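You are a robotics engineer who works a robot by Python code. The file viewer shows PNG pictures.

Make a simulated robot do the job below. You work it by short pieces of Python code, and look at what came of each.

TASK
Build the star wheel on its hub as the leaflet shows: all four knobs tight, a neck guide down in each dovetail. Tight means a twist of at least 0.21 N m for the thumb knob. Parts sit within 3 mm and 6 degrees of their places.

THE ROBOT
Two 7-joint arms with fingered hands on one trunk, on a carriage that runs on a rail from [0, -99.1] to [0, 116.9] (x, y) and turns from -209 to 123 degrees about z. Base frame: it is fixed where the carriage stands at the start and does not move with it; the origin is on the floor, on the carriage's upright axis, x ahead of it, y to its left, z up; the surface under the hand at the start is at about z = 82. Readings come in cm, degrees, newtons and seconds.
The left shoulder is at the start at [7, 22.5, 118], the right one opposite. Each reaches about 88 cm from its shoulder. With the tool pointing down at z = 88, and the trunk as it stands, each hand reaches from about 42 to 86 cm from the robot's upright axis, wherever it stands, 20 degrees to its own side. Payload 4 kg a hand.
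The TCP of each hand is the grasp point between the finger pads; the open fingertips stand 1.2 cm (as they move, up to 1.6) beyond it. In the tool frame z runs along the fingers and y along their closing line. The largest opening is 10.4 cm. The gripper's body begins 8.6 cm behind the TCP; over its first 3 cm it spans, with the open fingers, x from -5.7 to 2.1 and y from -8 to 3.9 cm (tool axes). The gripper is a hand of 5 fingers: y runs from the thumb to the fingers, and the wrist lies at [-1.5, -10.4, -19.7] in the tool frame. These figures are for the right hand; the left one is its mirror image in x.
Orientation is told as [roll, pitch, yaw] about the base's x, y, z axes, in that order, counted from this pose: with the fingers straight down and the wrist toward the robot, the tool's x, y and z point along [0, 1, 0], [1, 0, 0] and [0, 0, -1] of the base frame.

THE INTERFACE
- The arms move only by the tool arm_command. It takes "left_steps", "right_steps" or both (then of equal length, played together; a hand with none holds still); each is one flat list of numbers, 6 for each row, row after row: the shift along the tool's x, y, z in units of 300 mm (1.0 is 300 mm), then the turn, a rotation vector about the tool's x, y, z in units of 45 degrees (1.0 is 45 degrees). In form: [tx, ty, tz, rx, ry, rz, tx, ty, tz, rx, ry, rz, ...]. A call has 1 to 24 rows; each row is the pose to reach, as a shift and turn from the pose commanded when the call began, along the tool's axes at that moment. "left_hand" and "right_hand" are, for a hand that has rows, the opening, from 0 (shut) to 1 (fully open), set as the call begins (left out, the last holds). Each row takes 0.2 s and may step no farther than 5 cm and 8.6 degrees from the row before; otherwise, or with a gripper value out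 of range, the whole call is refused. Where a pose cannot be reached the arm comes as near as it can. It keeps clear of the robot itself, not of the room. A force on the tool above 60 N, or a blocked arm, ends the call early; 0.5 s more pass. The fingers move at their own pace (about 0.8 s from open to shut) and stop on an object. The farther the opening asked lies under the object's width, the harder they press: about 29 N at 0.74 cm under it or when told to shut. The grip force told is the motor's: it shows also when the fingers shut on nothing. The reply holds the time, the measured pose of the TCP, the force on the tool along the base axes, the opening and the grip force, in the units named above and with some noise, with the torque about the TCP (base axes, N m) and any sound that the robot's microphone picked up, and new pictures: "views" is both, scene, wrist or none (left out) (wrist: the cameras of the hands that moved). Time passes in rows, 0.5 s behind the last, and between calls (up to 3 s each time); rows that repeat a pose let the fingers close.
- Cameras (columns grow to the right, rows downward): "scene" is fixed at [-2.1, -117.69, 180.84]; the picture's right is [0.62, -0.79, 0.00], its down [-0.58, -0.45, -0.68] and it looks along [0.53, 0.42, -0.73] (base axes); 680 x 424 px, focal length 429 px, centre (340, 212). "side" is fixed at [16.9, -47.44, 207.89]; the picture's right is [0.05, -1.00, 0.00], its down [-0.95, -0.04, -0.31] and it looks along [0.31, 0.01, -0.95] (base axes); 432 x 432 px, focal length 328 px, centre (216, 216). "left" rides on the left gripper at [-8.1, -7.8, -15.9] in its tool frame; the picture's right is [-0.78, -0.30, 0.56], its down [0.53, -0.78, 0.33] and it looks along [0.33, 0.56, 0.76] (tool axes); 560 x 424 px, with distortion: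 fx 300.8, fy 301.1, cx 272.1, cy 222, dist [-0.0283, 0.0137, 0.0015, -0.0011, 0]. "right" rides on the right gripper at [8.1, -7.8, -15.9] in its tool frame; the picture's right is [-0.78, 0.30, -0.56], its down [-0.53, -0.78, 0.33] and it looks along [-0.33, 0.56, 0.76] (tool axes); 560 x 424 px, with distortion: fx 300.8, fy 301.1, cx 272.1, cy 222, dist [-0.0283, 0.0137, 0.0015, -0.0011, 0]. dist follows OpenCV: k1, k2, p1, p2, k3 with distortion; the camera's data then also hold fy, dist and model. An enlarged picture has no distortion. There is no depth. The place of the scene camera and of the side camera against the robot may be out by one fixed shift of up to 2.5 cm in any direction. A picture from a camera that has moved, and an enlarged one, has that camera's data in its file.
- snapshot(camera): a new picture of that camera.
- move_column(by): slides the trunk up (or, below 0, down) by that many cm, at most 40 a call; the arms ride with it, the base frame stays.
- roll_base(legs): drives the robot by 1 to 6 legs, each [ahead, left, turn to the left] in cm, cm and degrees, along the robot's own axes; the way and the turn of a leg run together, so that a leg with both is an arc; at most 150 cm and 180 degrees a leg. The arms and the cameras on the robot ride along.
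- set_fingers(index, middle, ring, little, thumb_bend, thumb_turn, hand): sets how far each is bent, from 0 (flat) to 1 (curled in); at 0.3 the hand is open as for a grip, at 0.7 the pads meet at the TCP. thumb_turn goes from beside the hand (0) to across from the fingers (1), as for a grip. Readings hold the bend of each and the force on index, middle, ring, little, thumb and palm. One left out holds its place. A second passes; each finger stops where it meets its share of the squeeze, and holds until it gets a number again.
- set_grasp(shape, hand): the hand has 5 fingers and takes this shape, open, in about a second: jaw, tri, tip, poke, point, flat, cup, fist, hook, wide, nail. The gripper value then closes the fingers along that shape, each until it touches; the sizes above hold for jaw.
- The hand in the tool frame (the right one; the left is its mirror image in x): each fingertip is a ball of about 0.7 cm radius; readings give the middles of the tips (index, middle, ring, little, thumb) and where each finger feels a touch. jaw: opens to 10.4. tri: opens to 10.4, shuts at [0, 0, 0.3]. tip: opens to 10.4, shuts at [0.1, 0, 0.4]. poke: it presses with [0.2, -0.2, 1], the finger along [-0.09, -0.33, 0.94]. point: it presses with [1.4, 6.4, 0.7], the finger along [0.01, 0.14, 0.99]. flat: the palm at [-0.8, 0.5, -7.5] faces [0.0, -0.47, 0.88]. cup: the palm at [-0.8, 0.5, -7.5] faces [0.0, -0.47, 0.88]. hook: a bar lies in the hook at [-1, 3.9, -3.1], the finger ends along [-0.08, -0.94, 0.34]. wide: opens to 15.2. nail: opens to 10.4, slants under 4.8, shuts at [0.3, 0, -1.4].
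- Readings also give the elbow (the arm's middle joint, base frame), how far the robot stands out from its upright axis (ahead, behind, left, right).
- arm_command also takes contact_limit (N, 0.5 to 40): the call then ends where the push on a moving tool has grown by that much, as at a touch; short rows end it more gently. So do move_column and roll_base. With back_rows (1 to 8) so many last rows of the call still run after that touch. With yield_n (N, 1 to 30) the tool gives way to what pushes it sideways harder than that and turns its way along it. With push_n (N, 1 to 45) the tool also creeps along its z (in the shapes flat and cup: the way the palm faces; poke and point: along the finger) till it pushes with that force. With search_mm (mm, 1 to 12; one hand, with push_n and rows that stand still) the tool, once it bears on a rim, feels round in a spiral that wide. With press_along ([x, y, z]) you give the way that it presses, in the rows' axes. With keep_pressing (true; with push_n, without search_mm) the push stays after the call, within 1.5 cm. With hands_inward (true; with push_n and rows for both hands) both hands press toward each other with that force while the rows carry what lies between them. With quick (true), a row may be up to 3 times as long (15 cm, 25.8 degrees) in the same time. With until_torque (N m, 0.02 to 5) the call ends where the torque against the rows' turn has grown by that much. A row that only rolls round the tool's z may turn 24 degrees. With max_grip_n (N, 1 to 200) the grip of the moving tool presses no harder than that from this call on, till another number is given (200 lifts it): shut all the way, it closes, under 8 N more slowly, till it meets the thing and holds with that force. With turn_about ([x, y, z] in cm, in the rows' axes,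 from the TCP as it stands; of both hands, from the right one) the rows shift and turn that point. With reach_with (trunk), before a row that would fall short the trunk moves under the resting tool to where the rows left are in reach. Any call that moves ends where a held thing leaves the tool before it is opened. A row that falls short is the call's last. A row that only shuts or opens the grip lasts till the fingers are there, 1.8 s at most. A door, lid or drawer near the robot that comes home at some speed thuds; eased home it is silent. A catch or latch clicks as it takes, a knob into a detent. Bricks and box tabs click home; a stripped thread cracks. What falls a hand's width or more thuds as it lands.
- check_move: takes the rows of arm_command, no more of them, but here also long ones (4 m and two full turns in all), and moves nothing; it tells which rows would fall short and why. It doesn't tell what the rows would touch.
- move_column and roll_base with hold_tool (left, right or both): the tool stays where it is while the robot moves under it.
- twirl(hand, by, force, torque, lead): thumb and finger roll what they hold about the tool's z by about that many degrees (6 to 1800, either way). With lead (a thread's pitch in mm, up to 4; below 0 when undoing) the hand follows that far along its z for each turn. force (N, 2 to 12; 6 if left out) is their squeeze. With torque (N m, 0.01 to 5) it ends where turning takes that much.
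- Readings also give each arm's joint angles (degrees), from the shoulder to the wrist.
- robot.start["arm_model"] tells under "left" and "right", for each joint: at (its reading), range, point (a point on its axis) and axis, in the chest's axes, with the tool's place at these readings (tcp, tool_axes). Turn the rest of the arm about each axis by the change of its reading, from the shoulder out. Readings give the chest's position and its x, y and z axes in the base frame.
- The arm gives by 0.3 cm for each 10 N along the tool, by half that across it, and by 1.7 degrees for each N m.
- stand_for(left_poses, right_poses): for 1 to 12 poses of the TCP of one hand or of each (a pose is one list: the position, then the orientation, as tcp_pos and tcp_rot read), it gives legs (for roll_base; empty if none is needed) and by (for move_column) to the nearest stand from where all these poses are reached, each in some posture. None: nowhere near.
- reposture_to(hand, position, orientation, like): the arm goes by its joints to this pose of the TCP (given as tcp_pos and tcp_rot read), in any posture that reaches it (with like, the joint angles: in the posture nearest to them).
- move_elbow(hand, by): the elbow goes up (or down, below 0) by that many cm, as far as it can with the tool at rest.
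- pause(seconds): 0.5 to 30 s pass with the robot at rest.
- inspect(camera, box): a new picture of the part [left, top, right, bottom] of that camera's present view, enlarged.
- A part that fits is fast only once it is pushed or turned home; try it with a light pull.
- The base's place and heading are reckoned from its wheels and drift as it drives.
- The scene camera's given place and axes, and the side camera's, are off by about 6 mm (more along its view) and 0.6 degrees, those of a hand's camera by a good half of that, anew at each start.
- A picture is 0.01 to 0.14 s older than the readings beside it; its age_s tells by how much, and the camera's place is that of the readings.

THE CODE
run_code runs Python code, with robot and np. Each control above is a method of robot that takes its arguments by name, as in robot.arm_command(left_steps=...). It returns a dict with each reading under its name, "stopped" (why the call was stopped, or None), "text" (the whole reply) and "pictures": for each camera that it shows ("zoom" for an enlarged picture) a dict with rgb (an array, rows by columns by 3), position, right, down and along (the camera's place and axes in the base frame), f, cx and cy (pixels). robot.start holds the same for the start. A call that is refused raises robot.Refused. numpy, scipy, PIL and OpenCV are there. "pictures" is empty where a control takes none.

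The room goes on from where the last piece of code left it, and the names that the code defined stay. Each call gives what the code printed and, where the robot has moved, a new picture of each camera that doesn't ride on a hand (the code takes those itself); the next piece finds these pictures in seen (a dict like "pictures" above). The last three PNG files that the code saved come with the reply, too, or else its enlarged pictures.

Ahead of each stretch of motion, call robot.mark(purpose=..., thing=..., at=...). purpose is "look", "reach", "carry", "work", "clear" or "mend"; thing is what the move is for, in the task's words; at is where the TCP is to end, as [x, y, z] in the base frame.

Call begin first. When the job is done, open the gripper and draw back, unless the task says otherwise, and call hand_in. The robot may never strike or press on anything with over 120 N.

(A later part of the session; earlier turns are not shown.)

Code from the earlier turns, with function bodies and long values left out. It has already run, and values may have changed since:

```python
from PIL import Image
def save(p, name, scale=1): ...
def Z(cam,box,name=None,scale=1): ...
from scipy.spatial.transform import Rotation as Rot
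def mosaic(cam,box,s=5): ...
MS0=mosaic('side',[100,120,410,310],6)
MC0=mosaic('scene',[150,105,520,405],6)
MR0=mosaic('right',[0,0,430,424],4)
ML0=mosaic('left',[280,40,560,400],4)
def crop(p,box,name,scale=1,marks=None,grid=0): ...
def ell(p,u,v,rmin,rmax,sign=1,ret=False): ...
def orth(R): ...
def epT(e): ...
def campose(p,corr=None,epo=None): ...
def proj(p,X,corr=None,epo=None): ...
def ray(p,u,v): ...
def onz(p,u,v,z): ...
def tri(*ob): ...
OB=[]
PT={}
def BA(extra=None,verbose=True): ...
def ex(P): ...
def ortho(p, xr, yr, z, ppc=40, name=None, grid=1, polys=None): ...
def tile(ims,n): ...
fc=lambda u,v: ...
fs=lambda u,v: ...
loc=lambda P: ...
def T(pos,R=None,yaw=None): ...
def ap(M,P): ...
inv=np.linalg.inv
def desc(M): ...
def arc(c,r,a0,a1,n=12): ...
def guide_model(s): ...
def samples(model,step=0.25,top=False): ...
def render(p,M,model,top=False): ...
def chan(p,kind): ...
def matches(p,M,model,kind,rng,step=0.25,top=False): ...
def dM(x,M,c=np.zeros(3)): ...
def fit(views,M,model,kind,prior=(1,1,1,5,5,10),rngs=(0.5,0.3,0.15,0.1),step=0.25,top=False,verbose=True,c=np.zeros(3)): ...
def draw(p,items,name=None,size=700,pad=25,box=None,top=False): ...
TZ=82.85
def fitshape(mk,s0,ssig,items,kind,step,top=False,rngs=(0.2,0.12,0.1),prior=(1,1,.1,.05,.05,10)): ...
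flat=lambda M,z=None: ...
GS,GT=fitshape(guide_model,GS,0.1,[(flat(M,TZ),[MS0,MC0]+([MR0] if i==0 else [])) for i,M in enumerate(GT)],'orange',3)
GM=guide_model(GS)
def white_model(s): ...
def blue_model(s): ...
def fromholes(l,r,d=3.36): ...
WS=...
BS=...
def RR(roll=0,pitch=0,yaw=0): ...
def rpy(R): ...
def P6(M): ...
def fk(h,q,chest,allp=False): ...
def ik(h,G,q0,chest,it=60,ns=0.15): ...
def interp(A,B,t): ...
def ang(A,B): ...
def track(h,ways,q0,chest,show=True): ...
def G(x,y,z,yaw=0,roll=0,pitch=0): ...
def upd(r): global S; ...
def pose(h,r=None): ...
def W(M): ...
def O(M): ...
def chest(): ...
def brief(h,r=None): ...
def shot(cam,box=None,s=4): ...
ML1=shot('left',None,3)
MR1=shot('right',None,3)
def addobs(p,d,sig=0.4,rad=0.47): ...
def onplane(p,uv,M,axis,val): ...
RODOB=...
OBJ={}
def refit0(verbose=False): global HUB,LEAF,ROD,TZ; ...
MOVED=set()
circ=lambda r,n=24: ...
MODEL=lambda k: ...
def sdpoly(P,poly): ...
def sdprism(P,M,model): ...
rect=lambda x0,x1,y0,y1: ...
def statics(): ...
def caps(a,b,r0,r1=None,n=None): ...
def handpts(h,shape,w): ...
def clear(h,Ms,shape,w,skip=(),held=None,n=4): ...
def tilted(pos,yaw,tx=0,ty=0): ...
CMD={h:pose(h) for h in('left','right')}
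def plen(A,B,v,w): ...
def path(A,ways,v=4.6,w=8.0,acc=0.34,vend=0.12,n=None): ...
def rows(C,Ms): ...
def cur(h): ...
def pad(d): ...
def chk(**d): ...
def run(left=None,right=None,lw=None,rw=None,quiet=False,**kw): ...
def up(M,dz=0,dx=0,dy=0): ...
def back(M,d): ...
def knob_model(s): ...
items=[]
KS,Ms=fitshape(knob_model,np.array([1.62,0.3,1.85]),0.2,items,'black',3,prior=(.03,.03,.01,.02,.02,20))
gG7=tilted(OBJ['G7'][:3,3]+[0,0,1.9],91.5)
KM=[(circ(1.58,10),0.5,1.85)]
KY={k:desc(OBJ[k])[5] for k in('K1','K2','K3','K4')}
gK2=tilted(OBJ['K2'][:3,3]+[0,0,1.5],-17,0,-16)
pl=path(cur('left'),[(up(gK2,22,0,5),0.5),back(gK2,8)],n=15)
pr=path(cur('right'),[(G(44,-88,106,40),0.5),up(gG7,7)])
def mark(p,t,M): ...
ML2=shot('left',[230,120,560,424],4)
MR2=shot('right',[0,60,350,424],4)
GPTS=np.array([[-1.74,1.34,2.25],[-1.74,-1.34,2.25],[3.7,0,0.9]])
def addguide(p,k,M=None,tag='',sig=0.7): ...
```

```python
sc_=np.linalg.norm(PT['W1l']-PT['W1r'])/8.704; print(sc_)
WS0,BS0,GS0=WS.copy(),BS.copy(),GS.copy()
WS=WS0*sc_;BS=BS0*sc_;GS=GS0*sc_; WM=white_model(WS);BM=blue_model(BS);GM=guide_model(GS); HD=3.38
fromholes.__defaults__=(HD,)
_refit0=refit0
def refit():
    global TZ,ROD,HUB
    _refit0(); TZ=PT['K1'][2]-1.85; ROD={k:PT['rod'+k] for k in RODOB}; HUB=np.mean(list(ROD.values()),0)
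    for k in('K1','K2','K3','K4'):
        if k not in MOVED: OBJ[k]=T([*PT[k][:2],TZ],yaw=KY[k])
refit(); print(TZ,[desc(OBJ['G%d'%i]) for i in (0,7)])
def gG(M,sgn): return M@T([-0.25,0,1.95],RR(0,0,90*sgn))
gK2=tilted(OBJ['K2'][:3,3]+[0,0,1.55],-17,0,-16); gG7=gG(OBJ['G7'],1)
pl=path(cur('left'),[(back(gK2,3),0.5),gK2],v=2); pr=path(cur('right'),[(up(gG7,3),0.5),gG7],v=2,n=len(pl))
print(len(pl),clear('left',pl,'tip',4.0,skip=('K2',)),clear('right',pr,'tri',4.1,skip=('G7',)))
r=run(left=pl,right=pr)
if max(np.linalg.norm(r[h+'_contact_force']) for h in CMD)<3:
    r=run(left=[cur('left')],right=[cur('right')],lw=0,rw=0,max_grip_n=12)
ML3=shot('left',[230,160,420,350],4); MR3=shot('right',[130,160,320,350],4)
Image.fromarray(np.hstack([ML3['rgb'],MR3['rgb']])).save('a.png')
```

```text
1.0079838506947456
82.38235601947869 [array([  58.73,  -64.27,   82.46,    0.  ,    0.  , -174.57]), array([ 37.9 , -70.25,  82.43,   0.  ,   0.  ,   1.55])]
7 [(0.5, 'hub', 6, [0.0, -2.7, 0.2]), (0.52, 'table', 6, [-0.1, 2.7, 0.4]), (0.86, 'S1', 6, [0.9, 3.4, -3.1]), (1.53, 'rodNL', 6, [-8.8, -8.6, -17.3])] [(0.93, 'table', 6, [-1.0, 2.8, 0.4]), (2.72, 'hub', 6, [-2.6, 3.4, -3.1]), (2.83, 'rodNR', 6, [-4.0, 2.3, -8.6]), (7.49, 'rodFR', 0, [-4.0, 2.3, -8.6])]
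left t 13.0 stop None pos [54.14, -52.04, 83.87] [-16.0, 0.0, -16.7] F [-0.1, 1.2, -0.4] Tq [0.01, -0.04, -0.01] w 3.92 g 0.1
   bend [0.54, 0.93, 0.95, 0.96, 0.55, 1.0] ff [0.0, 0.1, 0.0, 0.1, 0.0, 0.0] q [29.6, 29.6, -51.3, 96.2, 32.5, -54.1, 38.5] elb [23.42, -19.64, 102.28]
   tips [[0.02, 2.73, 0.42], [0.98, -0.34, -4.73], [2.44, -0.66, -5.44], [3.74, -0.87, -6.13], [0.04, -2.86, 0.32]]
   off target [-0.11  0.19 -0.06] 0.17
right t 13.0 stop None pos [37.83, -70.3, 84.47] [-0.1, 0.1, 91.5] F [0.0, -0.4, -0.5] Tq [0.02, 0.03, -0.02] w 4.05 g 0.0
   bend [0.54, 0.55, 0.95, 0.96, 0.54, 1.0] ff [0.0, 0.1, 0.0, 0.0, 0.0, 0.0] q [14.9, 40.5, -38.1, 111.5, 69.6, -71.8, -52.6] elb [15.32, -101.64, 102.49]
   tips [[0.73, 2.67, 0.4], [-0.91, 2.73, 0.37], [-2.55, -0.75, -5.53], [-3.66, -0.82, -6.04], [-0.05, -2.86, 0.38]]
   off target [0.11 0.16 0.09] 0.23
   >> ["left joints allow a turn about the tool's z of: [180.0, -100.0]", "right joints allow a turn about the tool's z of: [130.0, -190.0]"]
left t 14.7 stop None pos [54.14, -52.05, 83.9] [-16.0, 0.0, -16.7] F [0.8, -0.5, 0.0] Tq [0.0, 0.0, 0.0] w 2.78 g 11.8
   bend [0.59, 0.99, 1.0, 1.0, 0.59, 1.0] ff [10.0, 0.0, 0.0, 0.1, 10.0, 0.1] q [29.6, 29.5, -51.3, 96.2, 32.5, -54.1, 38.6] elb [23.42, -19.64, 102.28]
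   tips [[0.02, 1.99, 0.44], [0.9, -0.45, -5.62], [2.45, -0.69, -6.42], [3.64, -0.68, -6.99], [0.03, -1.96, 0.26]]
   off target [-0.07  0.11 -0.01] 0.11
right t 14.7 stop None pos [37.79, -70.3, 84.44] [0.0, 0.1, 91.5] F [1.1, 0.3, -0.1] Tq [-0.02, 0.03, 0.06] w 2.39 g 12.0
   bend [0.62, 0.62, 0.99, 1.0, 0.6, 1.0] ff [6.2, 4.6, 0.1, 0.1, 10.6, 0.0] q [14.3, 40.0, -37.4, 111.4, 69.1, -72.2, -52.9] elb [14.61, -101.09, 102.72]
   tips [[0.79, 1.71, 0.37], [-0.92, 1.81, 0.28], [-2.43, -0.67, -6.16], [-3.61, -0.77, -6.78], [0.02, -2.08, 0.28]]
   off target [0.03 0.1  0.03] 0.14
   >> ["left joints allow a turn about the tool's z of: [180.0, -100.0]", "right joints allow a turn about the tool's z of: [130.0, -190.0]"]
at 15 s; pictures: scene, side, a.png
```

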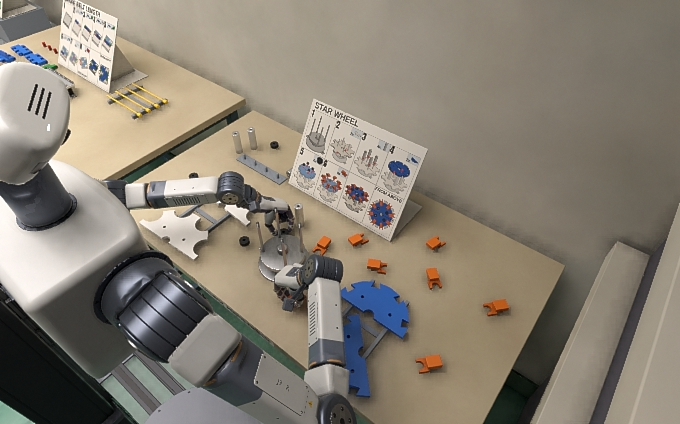

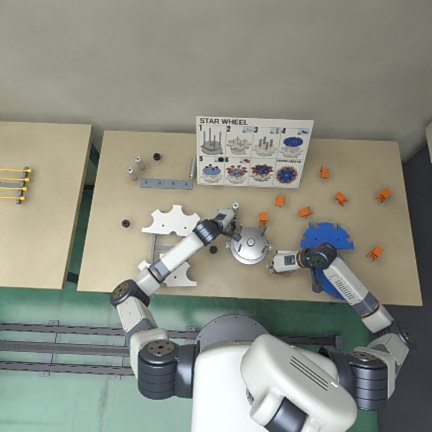

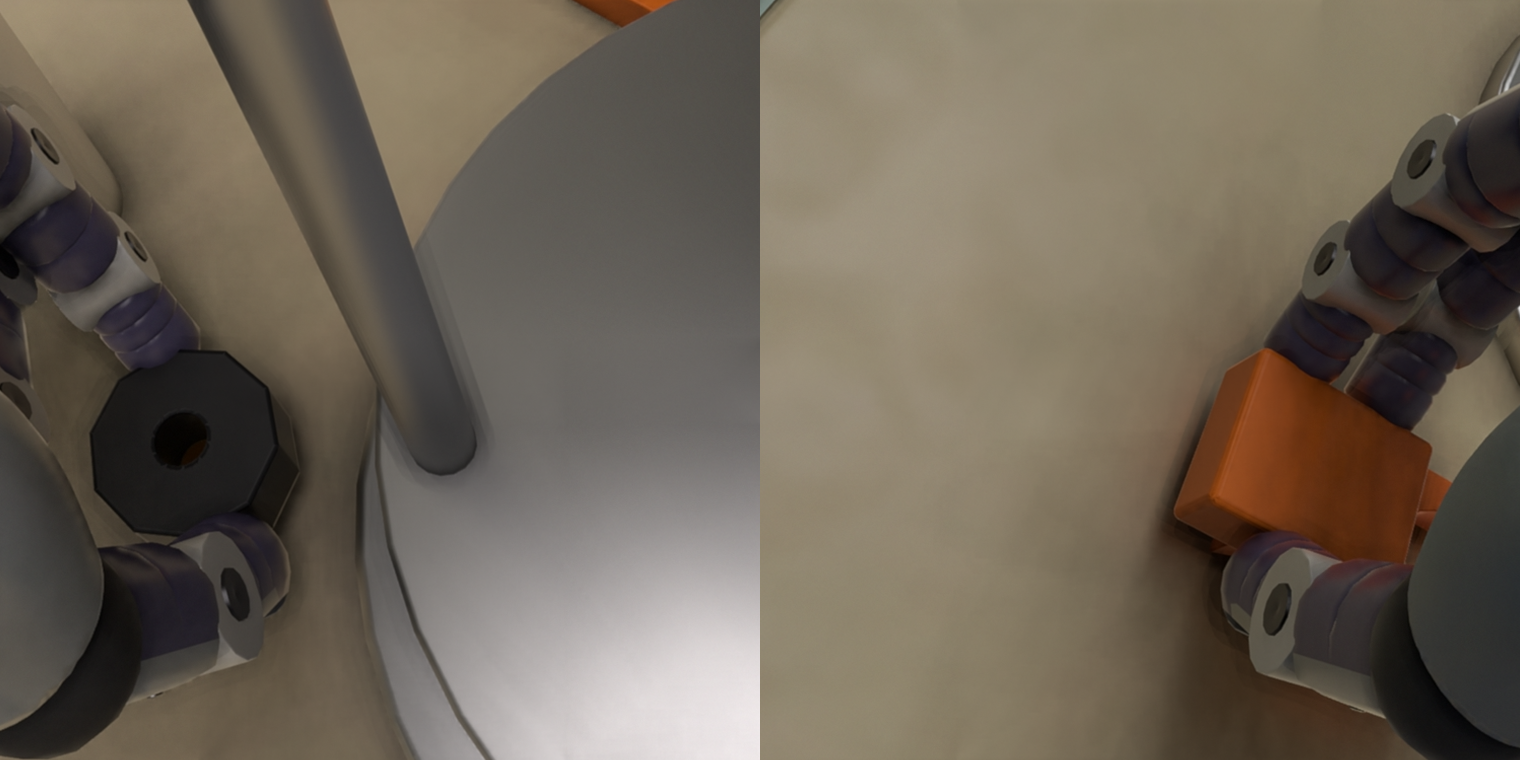

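```python
M=fit([MR3],OBJ['G7'],GM,'orange',prior=(.5,.5,.05,1,1,5),step=4); HG=inv(W(pose('right')))@M; print('in hand',HG[:3,3],ap(HG,[0,0,1.58]))
HK=inv(W(pose('left')))@OBJ['K2']
a=cur('left'); dK2=T([63,-43.7,a[2,3]],a[:3,:3]); b=cur('right'); dG7=T([33.6,-77,b[2,3]],b[:3,:3])
pl=path(a,[(up(back(a,3.5),0,0,0.3),0.5),(up(a,4.5,3.5,7),0.5),(up(dK2,4),0.5),dK2],v=2.6); pr=path(b,[(up(b,2.5),0.5),(up(dG7,2.5),0.5),dG7],v=2,n=len(pl))
print(len(pl),clear('left',pl,'tip',2.9,held=('K2',HK),skip=('table',)),clear('right',pr,'tri',2.5,held=('G7',HG),skip=('table',)))
mark('carry','knob and neck guide, out from under the place of the white plates',dK2)
r=run(left=pl,right=pr)
MOVED|={'K2','G7'}; OBJ['K2']=W(pose('left'))@HK; OBJ['G7']=W(pose('right'))@HG
```

```text
[ 37.9  -70.26  82.4   -0.3    0.32   3.17] [('ri', 10, 0.09)]
in hand [-0.177 -0.168  2.038] [-0.185 -0.162  0.458]
10 [(1.04, 'S1', 0, [0.9, 3.4, -3.1]), (1.06, 'hub', 0, [-0.8, -1.0, 1.3]), (2.18, 'rodNL', 0, [-8.8, -8.6, -17.3]), (2.8, 'rodFL', 0, [-0.3, -2.5, -2.2])] [(2.66, 'hub', 0, [-2.6, 3.4, -3.1]), (2.72, 'rodNR', 0, [-4.0, 2.3, -8.6]), (2.96, 'rails', 9, [0.1, -2.1, -0.4]), (4.37, 'B2', 9, [0.3, -2.4, -2.2])]
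left t 17.3 stop None pos [63.0, -43.95, 83.91] [-16.0, 0.0, -16.7] F [0.0, 0.4, -0.3] Tq [0.04, -0.02, 0.02] w 2.78 g 11.9
   bend [0.59, 1.0, 1.0, 1.0, 0.59, 1.0] ff [9.8, 0.1, 0.0, 0.0, 9.9, 0.0] q [38.7, 30.9, -49.1, 76.6, 52.1, -47.4, 18.1] elb [27.16, -19.08, 105.55]
   tips [[0.02, 1.99, 0.44], [0.86, -0.21, -5.81], [2.44, -0.57, -6.56], [3.73, -0.47, -7.05], [0.03, -1.96, 0.26]]
   off target [-0.01 -0.1   0.  ] 0.07
right t 17.3 stop None pos [33.67, -77.21, 84.55] [-0.1, 0.1, 91.5] F [0.9, 0.6, -0.7] Tq [-0.01, -0.01, -0.03] w 2.35 g 11.5
   bend [0.62, 0.62, 1.0, 1.0, 0.6, 1.0] ff [6.0, 4.6, 0.0, 0.0, 10.5, 0.0] q [3.6, 52.8, -30.5, 117.0, 77.1, -66.7, -59.7] elb [9.79, -106.68, 107.07]
   tips [[0.79, 1.71, 0.37], [-0.92, 1.84, 0.47], [-2.51, -0.41, -6.64], [-3.69, -0.57, -7.07], [0.02, -2.08, 0.28]]
   off target [-0.01  0.    0.13] 0.12
   >> ["left joints allow a turn about the tool's z of: [70.0, -130.0]", "right joints allow a turn about the tool's z of: [130.0, -200.0]"]
at 17 s; pictures: scene, side
```

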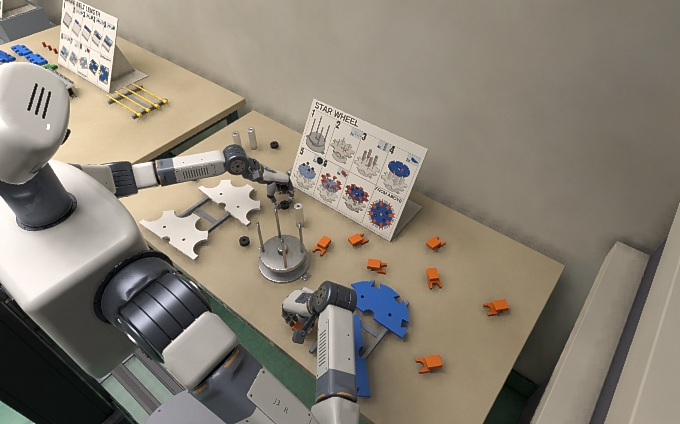

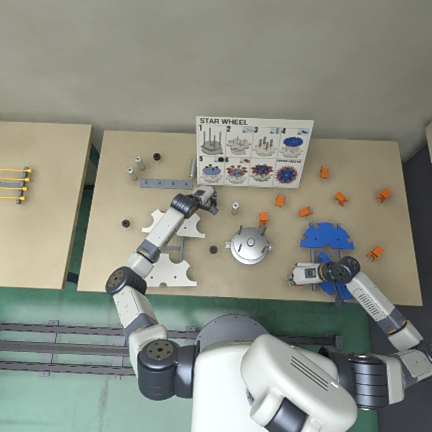

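```python
OBJ['K2']=flat(OBJ['K2'],TZ); OBJ['G7']=flat(OBJ['G7'],TZ+0.05)
gK1=tilted(OBJ['K1'][:3,3]+[0,0,1.5],0.6); gG0=gG(OBJ['G0'],-1)
a=cur('left'); b=cur('right')
pl=[a]+path(a,[(up(a,6),0.5),(up(gK1,6.5),0.5),gK1],v=3.2,acc=0.25); pr=[b]+path(b,[(up(b,6),3),(up(gG0,7,-2,-11),0.5),(up(gG0,6),0.5),gG0],v=3.8,acc=0.25)
n=max(len(pl),len(pr))-1
pl=[a]+path(a,[(up(a,6),0.5),(up(gK1,6.5),0.5),gK1],v=3.2,acc=0.25,n=n)
print(len(pl),len(pr),clear('left',pl,'tip',4,skip=('table',),n=5),clear('right',pr,'tri',4.1,skip=('table',),n=5)); chk(left=pl,right=pr)
```

```text
16 16 [(0.29, 'K2', 0, [-0.1, 2.7, 0.4]), (0.45, 'K1', 15, [0.0, -2.7, 0.2]), (1.65, 'W1', 15, [2.6, 3.4, -3.1]), (3.81, 'hub', 15, [-0.1, 2.7, 0.4]), (4.98, 'leaf', 0, [2.6, 3.4, -3.1])] [(0.47, 'G7', 0, [-0.0, -2.8, 0.2]), (0.65, 'G0', 15, [-0.0, -2.8, 0.2]), (2.19, 'rails', 0, [-0.0, -2.8, 0.2]), (2.98, 'hub', 15, [0.7, 2.8, 0.4]), (3.73, 'B2', 0, [0.2, -2.9, -1.0])]
every row is in reach
left fingertips at the last pose, as now bent (base frame): [[46.7, -45.1, 83.6], [44.4, -44.2, 89.9], [44.1, -42.6, 90.5], [44.1, -41.4, 91.0], [42.7, -45.1, 83.7]]
right fingertips at the last pose, as now bent (base frame): [[58.1, -62.8, 84.0], [59.7, -62.6, 84.0], [61.6, -64.6, 91.0], [62.8, -64.7, 91.5], [59.2, -66.5, 84.1]]
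at 17 s; pictures: scene, side
```

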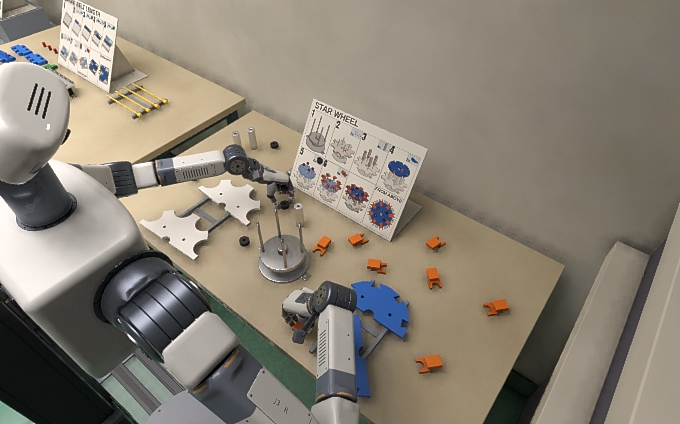

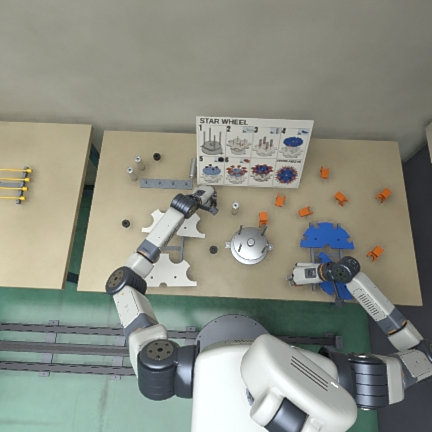

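```python
def lag(A,Ms,tau=0.2):
    out=[]; x=A; prev=A; k=1-np.exp(-0.1/tau)
    for M in list(Ms)+[Ms[-1]]*2:
        for t in(0.5,1): x=interp(x,interp(prev,M,t),k); out.append(x)
        prev=M
    return out
def path(A,ways,v=4.6,w=8.0,acc=0.34,vend=0.12,n=None,dec=None):
    dec=dec or acc
    ways=[x if isinstance(x,tuple) else (x,0.5) for x in ways]
    P=[A]+[x[0] for x in ways]; D=[A]; c0=A
    for i in range(1,len(P)):
        if i<len(P)-1:
            b=ways[i-1][1]; l0=plen(P[i-1],P[i],v,w); l1=plen(P[i],P[i+1],v,w)
            t0,t1=(b,b) if b<1 else (min(0.5,b/v/l0),min(0.5,b/v/l1))
            a=interp(P[i],P[i-1],t0); c=interp(P[i],P[i+1],t1)
            D+=[interp(c0,a,t) for t in np.linspace(0,1,12)[1:]]+[interp(interp(a,P[i],t),interp(P[i],c,t),t) for t in np.linspace(0,1,16)[1:]]; c0=c
        else: D+=[interp(c0,P[i],t) for t in np.linspace(0,1,16)[1:]]
    s=np.r_[0,np.cumsum([plen(D[i],D[i+1],v,w) for i in range(len(D)-1)])]; L=s[-1]
    ss=np.linspace(0,L,400); sp=np.minimum(1,np.minimum(np.sqrt(vend**2+2*acc*ss),np.sqrt(vend**2+2*dec*(L-ss))))
    tt=np.r_[0,np.cumsum(np.diff(ss)/((sp[1:]+sp[:-1])/2))]; N=max(n or 1,int(np.ceil(tt[-1]-0.05))); out=[]
    for k in range(1,N+1):
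        x=np.interp(tt[-1]*k/N,tt,ss); i=min(np.searchsorted(s,x,'right')-1,len(D)-2); out.append(interp(D[i],D[i+1],min(1,(x-s[i])/(s[i+1]-s[i]))))
    return out
pr=[b]+path(b,[(up(b,6),3),(up(gG0,8,-2,-11),0.5),(up(gG0,7),0.4),gG0],v=4.2,acc=0.25,dec=0.1)
pl=[a]+path(a,[(up(a,6),0.5),(up(gK1,7.5),0.4),gK1],v=3.4,acc=0.25,dec=0.1,n=len(pr)-1)
print(len(pl),len(pr),clear('left',lag(a,pl),'tip',4.2,skip=('table',),n=4),clear('right',lag(b,pr),'tri',4.2,skip=('table',),n=4))
mark('reach','second knob and neck guide at the rim of the white plates\' place',gK1)
r=run(left=pl,right=pr,lw=0.41,rw=0.40)
if max(np.linalg.norm(r[h+'_contact_force']) for h in CMD)<3 and not r['stopped']:
    r=run(left=[cur('left')],right=[cur('right')],lw=0,rw=0,max_grip_n=12)
ML4=shot('left',[230,160,420,350],3); MR4=shot('right',[130,160,320,350],3)
Image.fromarray(np.hstack([ML4['rgb'],MR4['rgb'],np.repeat((chan(MR4,'orange')*230).astype(np.uint8)[...,None],3,2)])).save('a.png')
```

```text
17 17 [(0.39, 'K2', 1, [-0.2, 2.8, -0.3]), (0.54, 'K1', 33, [0.0, -2.8, 0.2]), (1.7, 'W1', 37, [2.6, 3.4, -3.1]), (3.82, 'hub', 37, [-0.1, 2.8, 0.4])] [(0.52, 'G7', 0, [-0.0, -2.8, 0.2]), (0.7, 'G0', 33, [-1.0, 2.8, 0.4]), (2.14, 'rails', 0, [-0.0, -2.8, 0.2]), (2.99, 'hub', 37, [0.7, 2.8, 0.4])]
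left t 22.0 stop None pos [44.73, -45.07, 83.98] [0.0, 0.1, 0.5] F [-0.5, 0.0, 0.1] Tq [-0.02, -0.02, -0.02] w 4.36 g 0.1
   bend [0.53, 0.93, 0.95, 0.96, 0.52, 1.0] ff [0.0, 0.1, 0.0, 0.0, 0.0, 0.0] q [21.0, 37.5, -57.7, 118.3, 4.6, -79.0, 64.7] elb [18.46, -16.01, 102.17]
   tips [[-0.01, 2.77, 0.45], [0.93, -0.41, -4.75], [2.51, -0.7, -5.44], [3.61, -0.76, -6.25], [0.02, -2.88, 0.3]]
   off target [0.18 0.08 0.1 ] 0.25
right t 22.0 stop None pos [58.97, -64.43, 84.36] [0.2, 0.0, 95.6] F [-0.5, -1.3, -0.2] Tq [0.02, 0.01, 0.04] w 4.25 g 0.1
   bend [0.54, 0.54, 0.95, 0.97, 0.53, 1.0] ff [0.0, 0.0, 0.0, 0.0, 0.1, 0.0] q [46.9, 13.8, -43.7, 56.8, 74.1, -77.8, -74.8] elb [32.05, -87.04, 106.23]
   tips [[0.82, 2.83, 0.38], [-0.85, 2.83, 0.42], [-2.47, -0.71, -5.51], [-3.61, -0.78, -6.21], [-0.01, -2.88, 0.28]]
   off target [-0.07 -0.03 -0.05] 0.2
   >> ["left joints allow a turn about the tool's z of: [250.0, -70.0]", "right joints allow a turn about the tool's z of: [150.0, -40.0]"]
left t 23.8 stop None pos [44.72, -45.05, 83.97] [0.0, 0.1, 0.5] F [0.2, 0.4, 0.0] Tq [0.01, 0.01, -0.02] w 2.65 g 5.4
   bend [0.59, 0.97, 0.99, 1.0, 0.6, 1.0] ff [6.5, 0.0, 0.0, 0.0, 7.0, 0.0] q [21.0, 37.5, -57.7, 118.4, 4.6, -79.0, 64.7] elb [18.41, -15.94, 102.17]
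   tips [[0.02, 1.95, 0.46], [0.78, -0.39, -5.4], [2.51, -0.75, -6.07], [3.56, -0.8, -6.66], [0.01, -2.19, 0.3]]
   off target [0.11 0.07 0.05] 0.16
right t 23.8 stop None pos [58.97, -64.46, 84.37] [0.2, 0.0, 95.6] F [0.4, -0.4, -0.1] Tq [-0.01, 0.04, -0.03] w 2.34 g 12.0
   bend [0.62, 0.62, 0.99, 1.0, 0.6, 1.0] ff [5.9, 4.8, 0.0, 0.0, 10.6, 0.0] q [46.9, 13.8, -43.7, 56.7, 74.1, -77.8, -74.8] elb [32.05, -87.04, 106.23]
   tips [[0.9, 1.85, 0.43], [-0.87, 1.77, 0.43], [-2.51, -0.68, -6.05], [-3.57, -0.68, -6.66], [-0.04, -2.06, 0.31]]
   off target [-0.04 -0.05 -0.03] 0.13
   >> ["left joints allow a turn about the tool's z of: [250.0, -70.0]", "right joints allow a turn about the tool's z of: [150.0, -40.0]"]
at 24 s; pictures: scene, side, a.png
```

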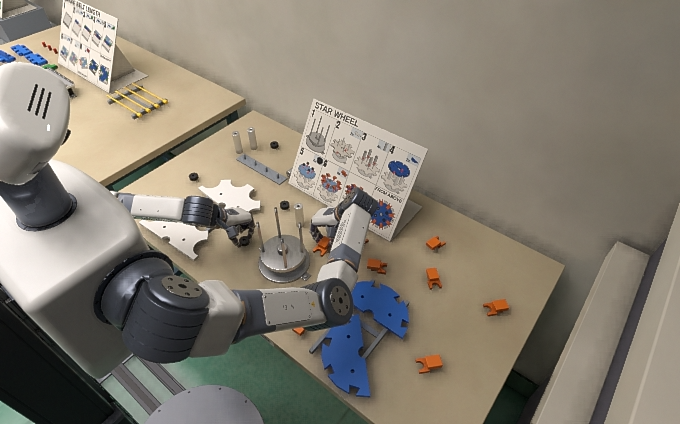

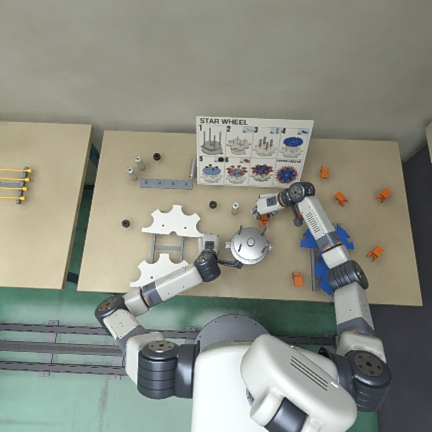

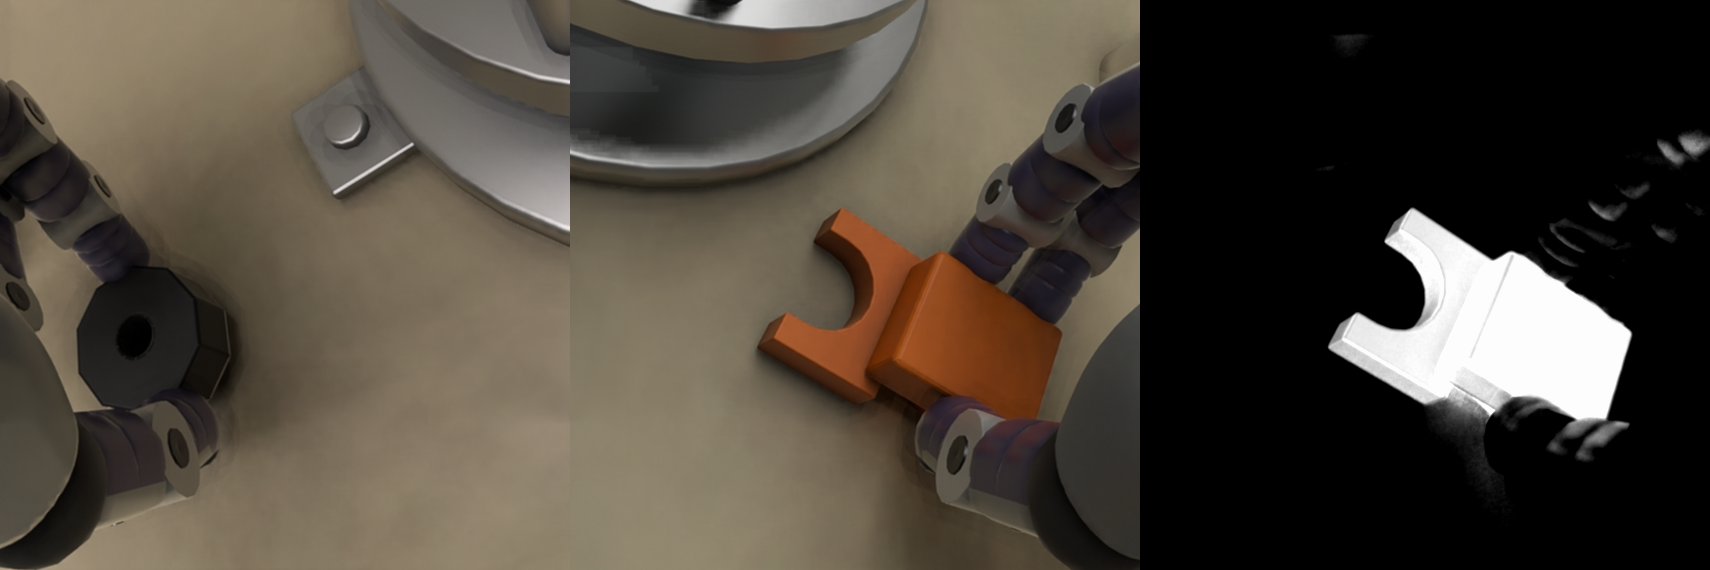

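```python
M=fit([MR4],OBJ['G0'],GM,'orange',prior=(.5,.5,.05,1,1,5),step=0.1); HG=inv(W(pose('right')))@M; print('in hand',ap(HG,[0,0,1.58]))
HK=inv(W(pose('left')))@OBJ['K1']
a=cur('left'); dK1=T([43.8,-38.7,a[2,3]-0.03],a[:3,:3]); b=cur('right'); dG0=T([67.2,-62.5,b[2,3]],b[:3,:3])
pr=path(b,[(up(b,2.0),0.5),(up(dG0,2.0),0.5),dG0],v=2,dec=0.2); pl=path(a,[(up(a,2),0.5),(up(dK1,2),0.5),dK1],v=2,dec=0.2,n=len(pr))
print(len(pl),clear('left',pl,'tip',4.2,held=('K1',HK),skip=('table',)),clear('right',pr,'tri',4.2,held=('G0',HG),skip=('table',)))
mark('carry','second knob and neck guide, out from the rim of the white plates\' place',dK1)
r=run(left=pl,right=pr)
MOVED|={'K1','G0'}; OBJ['K1']=flat(W(pose('left'))@HK,TZ); OBJ['G0']=flat(W(pose('right'))@HG,TZ+0.05)
```

```text
[  58.74  -64.45   82.44    0.15    0.06 -175.57] [('ri', 162, 0.11)]
in hand [ 0.188 -0.122  0.347]
9 [(1.34, 'W1', 3, [-0.1, 2.8, 0.4]), (3.12, 'W2', 8, [-0.2, -2.9, -1.0]), (3.19, 'rails', 8, [4.2, 2.2, -3.8]), (3.24, 'hub', 0, [-1.5, 0.3, 1.1])] [(1.18, 'hub', 0, [3.9, 1.6, 1.7]), (2.53, 'leaf', 8, [-4.2, 2.2, -3.8]), (2.58, 'G1', 3, [-0.0, -2.8, 0.2]), (3.41, 'leafbase', 8, [-1.6, -1.1, 1.0])]
left t 25.8 stop None pos [43.85, -39.0, 84.91] [0.1, 0.1, 0.5] F [1.0, 0.5, 0.6] Tq [0.02, 0.02, -0.02] w 2.74 g 5.5
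   bend [0.6, 1.0, 1.0, 1.0, 0.59, 1.0] ff [4.8, 0.0, 0.0, 0.0, 5.1, 0.0] q [18.5, 48.7, -54.2, 122.6, 9.5, -72.8, 64.8] elb [15.85, -10.61, 106.22]
   tips [[0.02, 1.95, 0.46], [0.73, -0.31, -5.71], [2.54, -0.49, -6.47], [3.67, -0.61, -6.98], [0.05, -2.25, 0.24]]
   off target [ 0.05 -0.11  1.  ] 0.15
right t 25.8 stop None pos [66.21, -63.09, 86.26] [0.1, -0.1, 95.6] F [0.0, 0.2, -0.8] Tq [-0.03, 0.0, 0.03] w 2.31 g 11.6
   bend [0.62, 0.62, 1.0, 1.0, 0.6, 1.0] ff [5.7, 5.1, 0.0, 0.0, 10.7, 0.0] q [66.4, -3.0, -41.6, 10.7, 76.3, -75.5, -95.9] elb [38.56, -77.42, 115.97]
   tips [[0.9, 1.85, 0.43], [-0.87, 1.77, 0.43], [-2.49, -0.49, -6.47], [-3.7, -0.62, -6.98], [-0.04, -2.06, 0.31]]
   off target [-1.04 -0.45  1.87] 0.1
   >> ['right hand out of reach, approached as far as the arm can: row 7 (row 7: the arm is stretched; short by 1.1 cm and 0.0 degrees)', "left joints allow a turn about the tool's z of: [250.0, -80.0]", "right joints allow a turn about the tool's z of: [0.0, 0.0]"]
at 26 s; pictures: scene, side
```

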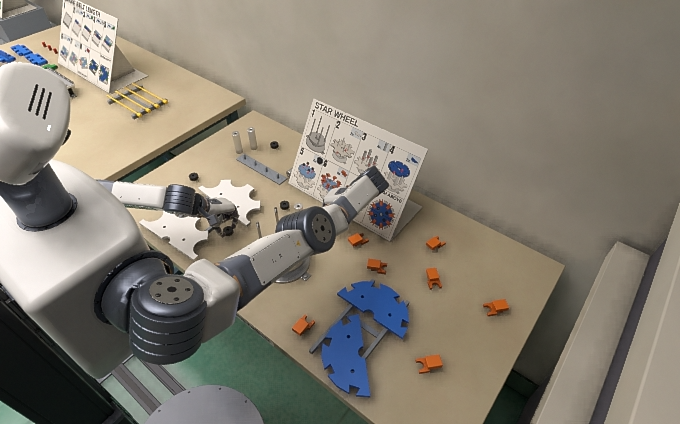

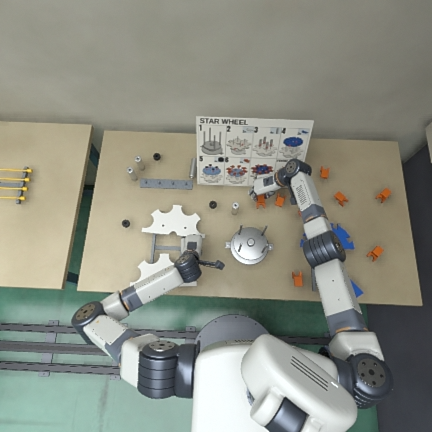

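```python
_run=run
def run(left=None,right=None,check=True,**kw):
    if check:
        d,n=pad({h:v for h,v in(('left',left),('right',right)) if v is not None}); idx=np.unique(np.linspace(0,n-1,min(n,24)).round().astype(int))
        t=robot.check_move(**{h+'_steps':rows(CMD[h],[O(d[h][i]) for i in idx]) for h in d})['text']
        if not t.startswith('every row is in reach'): raise RuntimeError(t)
    return _run(left=left,right=right,**kw)
b=cur('right'); dG0=G(65,-63.2,dG0[2,3],90)
pr=path(b,[dG0],v=1.2,dec=0.2); pl=path(cur('left'),[dK1],v=1,dec=0.2,n=len(pr))
print(clear('right',pr,'tri',4.2,held=('G0',HG),skip=('table',)))
r=run(left=pl,right=pr)
OBJ['K1']=flat(W(pose('left'))@HK,TZ); OBJ['G0']=flat(W(pose('right'))@HG,TZ+0.05)
```

```text
[(2.24, 'G1', 4, [0.2, -2.9, -1.0]), (4.25, 'leaf', 4, [-4.2, 2.2, -3.8]), (5.09, 'leafbase', 0, [-1.6, -1.1, 1.0]), (5.84, 'S1', 4, [0.8, 3.2, -3.7])]
left t 27.1 stop None pos [43.67, -38.76, 83.95] [0.0, 0.1, 0.5] F [0.6, 0.7, 2.1] Tq [-0.01, 0.01, 0.01] w 2.8 g 5.5
   bend [0.6, 1.0, 1.0, 1.0, 0.59, 1.0] ff [4.9, 0.0, 0.0, 0.0, 5.4, 0.0] q [17.6, 48.6, -54.5, 121.5, 8.5, -71.4, 65.1] elb [15.99, -10.64, 105.62]
   tips [[0.02, 1.95, 0.46], [0.73, -0.31, -5.71], [2.54, -0.49, -6.47], [3.67, -0.61, -6.98], [0.05, -2.25, 0.24]]
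   off target [-0.13  0.13  0.04] 0.11
right t 27.1 stop None pos [65.18, -63.24, 84.43] [-0.2, -0.3, 90.1] F [0.3, 0.4, 3.5] Tq [0.03, 0.0, -0.01] w 2.31 g 11.8
   bend [0.62, 0.62, 1.0, 1.0, 0.6, 1.0] ff [6.2, 5.2, 0.0, 0.1, 10.9, 0.0] q [57.2, 3.8, -42.2, 30.4, 74.2, -72.7, -83.1] elb [35.98, -81.33, 110.66]
   tips [[0.9, 1.85, 0.43], [-0.87, 1.77, 0.43], [-2.49, -0.49, -6.47], [-3.7, -0.62, -6.98], [-0.04, -2.06, 0.31]]
   off target [0.13 0.1  0.04] 0.36
   >> ["left joints allow a turn about the tool's z of: [250.0, -60.0]", "right joints allow a turn about the tool's z of: [160.0, 0.0]"]
at 27 s; pictures: scene, side
```

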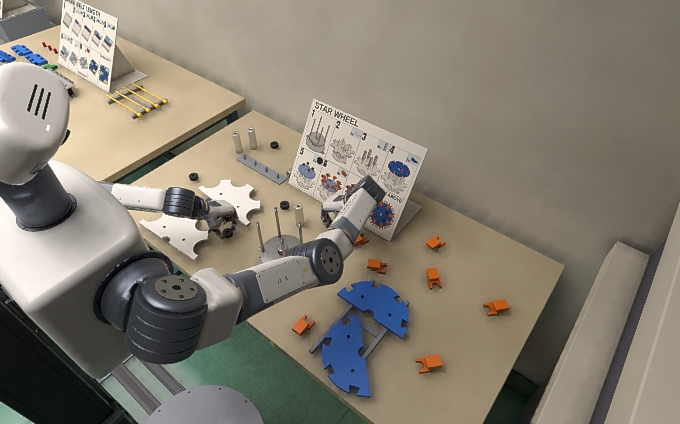

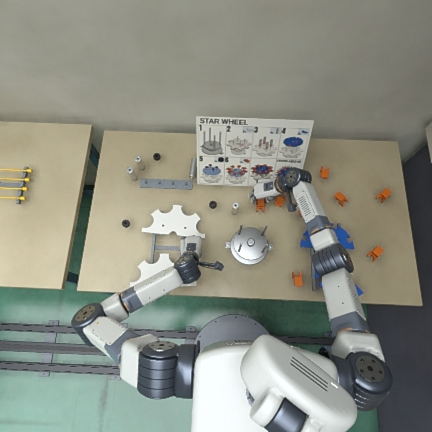

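```python
def gP(M,R,rn=1.55,dz=-0.15): return M@T([(R+rn)/2+0.03,0,dz],RR(0,0,0))
gW1=gP(OBJ['W1'],WS[0]); gB1=gP(OBJ['B1'],BS[0]-0.1)
a=cur('left'); b=cur('right')
pr=[b]+path(b,[(up(b,9,-1,-1),4),up(gB1,14)],dec=0.25); pl=[a]+path(a,[(up(a,6),0.5),up(gW1,5.5)],v=3,dec=0.2)
print(len(pl),len(pr),clear('left',lag(a,pl),'tip',4.2,skip=('table',)),clear('right',lag(b,pr),'tri',4.2,skip=('table',)))
mark('reach','far white half plate',gW1)
r=run(left=pl,right=pr,lw=0.41,rw=0.40)
r=upd(robot.set_grasp(shape='tri',hand='left'))
r=upd(robot.set_fingers(index=0.235,middle=0.235,thumb_bend=0.235,hand='left')); brief('left')
ML5=shot('left',[200,60,560,424],3); MR5=shot('right',[0,0,330,424],3)
save(ML5,'a.png'); save(MR5,'b.png')
```

```text
11 17 [(0.3, 'K1', 3, [0.0, -2.8, 0.2]), (1.58, 'W1', 0, [-0.3, 2.8, -1.5]), (3.05, 'W2', 0, [-0.2, -2.9, -1.0]), (3.19, 'rails', 0, [4.2, 2.2, -3.8])] [(0.66, 'G0', 3, [0.7, 2.8, 0.4]), (2.24, 'G1', 0, [0.2, -2.9, -1.0]), (4.25, 'leaf', 1, [-4.2, 2.2, -3.8]), (5.27, 'leafbase', 0, [-4.2, 2.2, -3.8])]
left t 31.6 stop None pos [56.72, -29.53, 90.05] [0.1, -0.1, -3.2] F [0.6, 0.3, 0.1] Tq [-0.01, -0.03, -0.01] w 4.25 g 0.1
   bend [0.53, 0.93, 0.95, 0.96, 0.54, 1.0] ff [0.0, 0.0, 0.0, 0.0, 0.0, 0.0] q [33.0, 53.5, -47.2, 104.2, 35.3, -60.6, 42.0] elb [20.21, -8.98, 110.86]
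   tips [[-0.05, 2.82, 0.4], [0.78, -0.39, -4.77], [2.51, -0.7, -5.53], [3.67, -0.81, -6.19], [0.03, -2.84, 0.26]]
   off target [ 0.16  0.06 -0.02] 0.27
right t 31.6 stop None pos [53.08, -88.96, 98.4] [0.1, -0.1, 0.1] F [0.2, 0.5, -1.0] Tq [0.03, -0.03, 0.02] w 4.18 g 0.1
   bend [0.54, 0.54, 0.95, 0.96, 0.53, 1.0] ff [0.1, 0.0, 0.1, 0.1, 0.1, 0.1] q [22.4, 52.0, -21.9, 115.7, 39.0, -77.6, 33.6] elb [16.34, -106.5, 108.57]
   tips [[0.89, 2.75, 0.43], [-0.83, 2.76, 0.35], [-2.45, -0.74, -5.45], [-3.75, -0.86, -6.26], [-0.02, -2.83, 0.25]]
   off target [ 0.11  0.07 -0.17] 0.14
   >> ["left joints allow a turn about the tool's z of: [190.0, -80.0]", "right joints allow a turn about the tool's z of: [60.0, -200.0]"]
left t 34.0 stop None pos [56.74, -29.53, 90.04] [0.1, -0.1, -3.2] F [-0.2, -0.1, -0.9] Tq [0.01, 0.01, 0.0] w 11.38 g 0.2
   bend [0.26, 0.23, 0.95, 0.96, 0.26, 0.97] ff [0.0, 0.1, 0.0, 0.0, 0.0, 0.0] q [33.0, 53.5, -47.2, 104.2, 35.3, -60.6, 42.0] elb [20.21, -8.98, 110.86]
   tips [[-0.71, 6.36, 0.12], [1.17, 7.15, 0.18], [2.51, -0.7, -5.53], [3.67, -0.81, -6.19], [-0.03, -6.5, -0.06]]
at 34 s; pictures: scene, side, a.png, b.png
```

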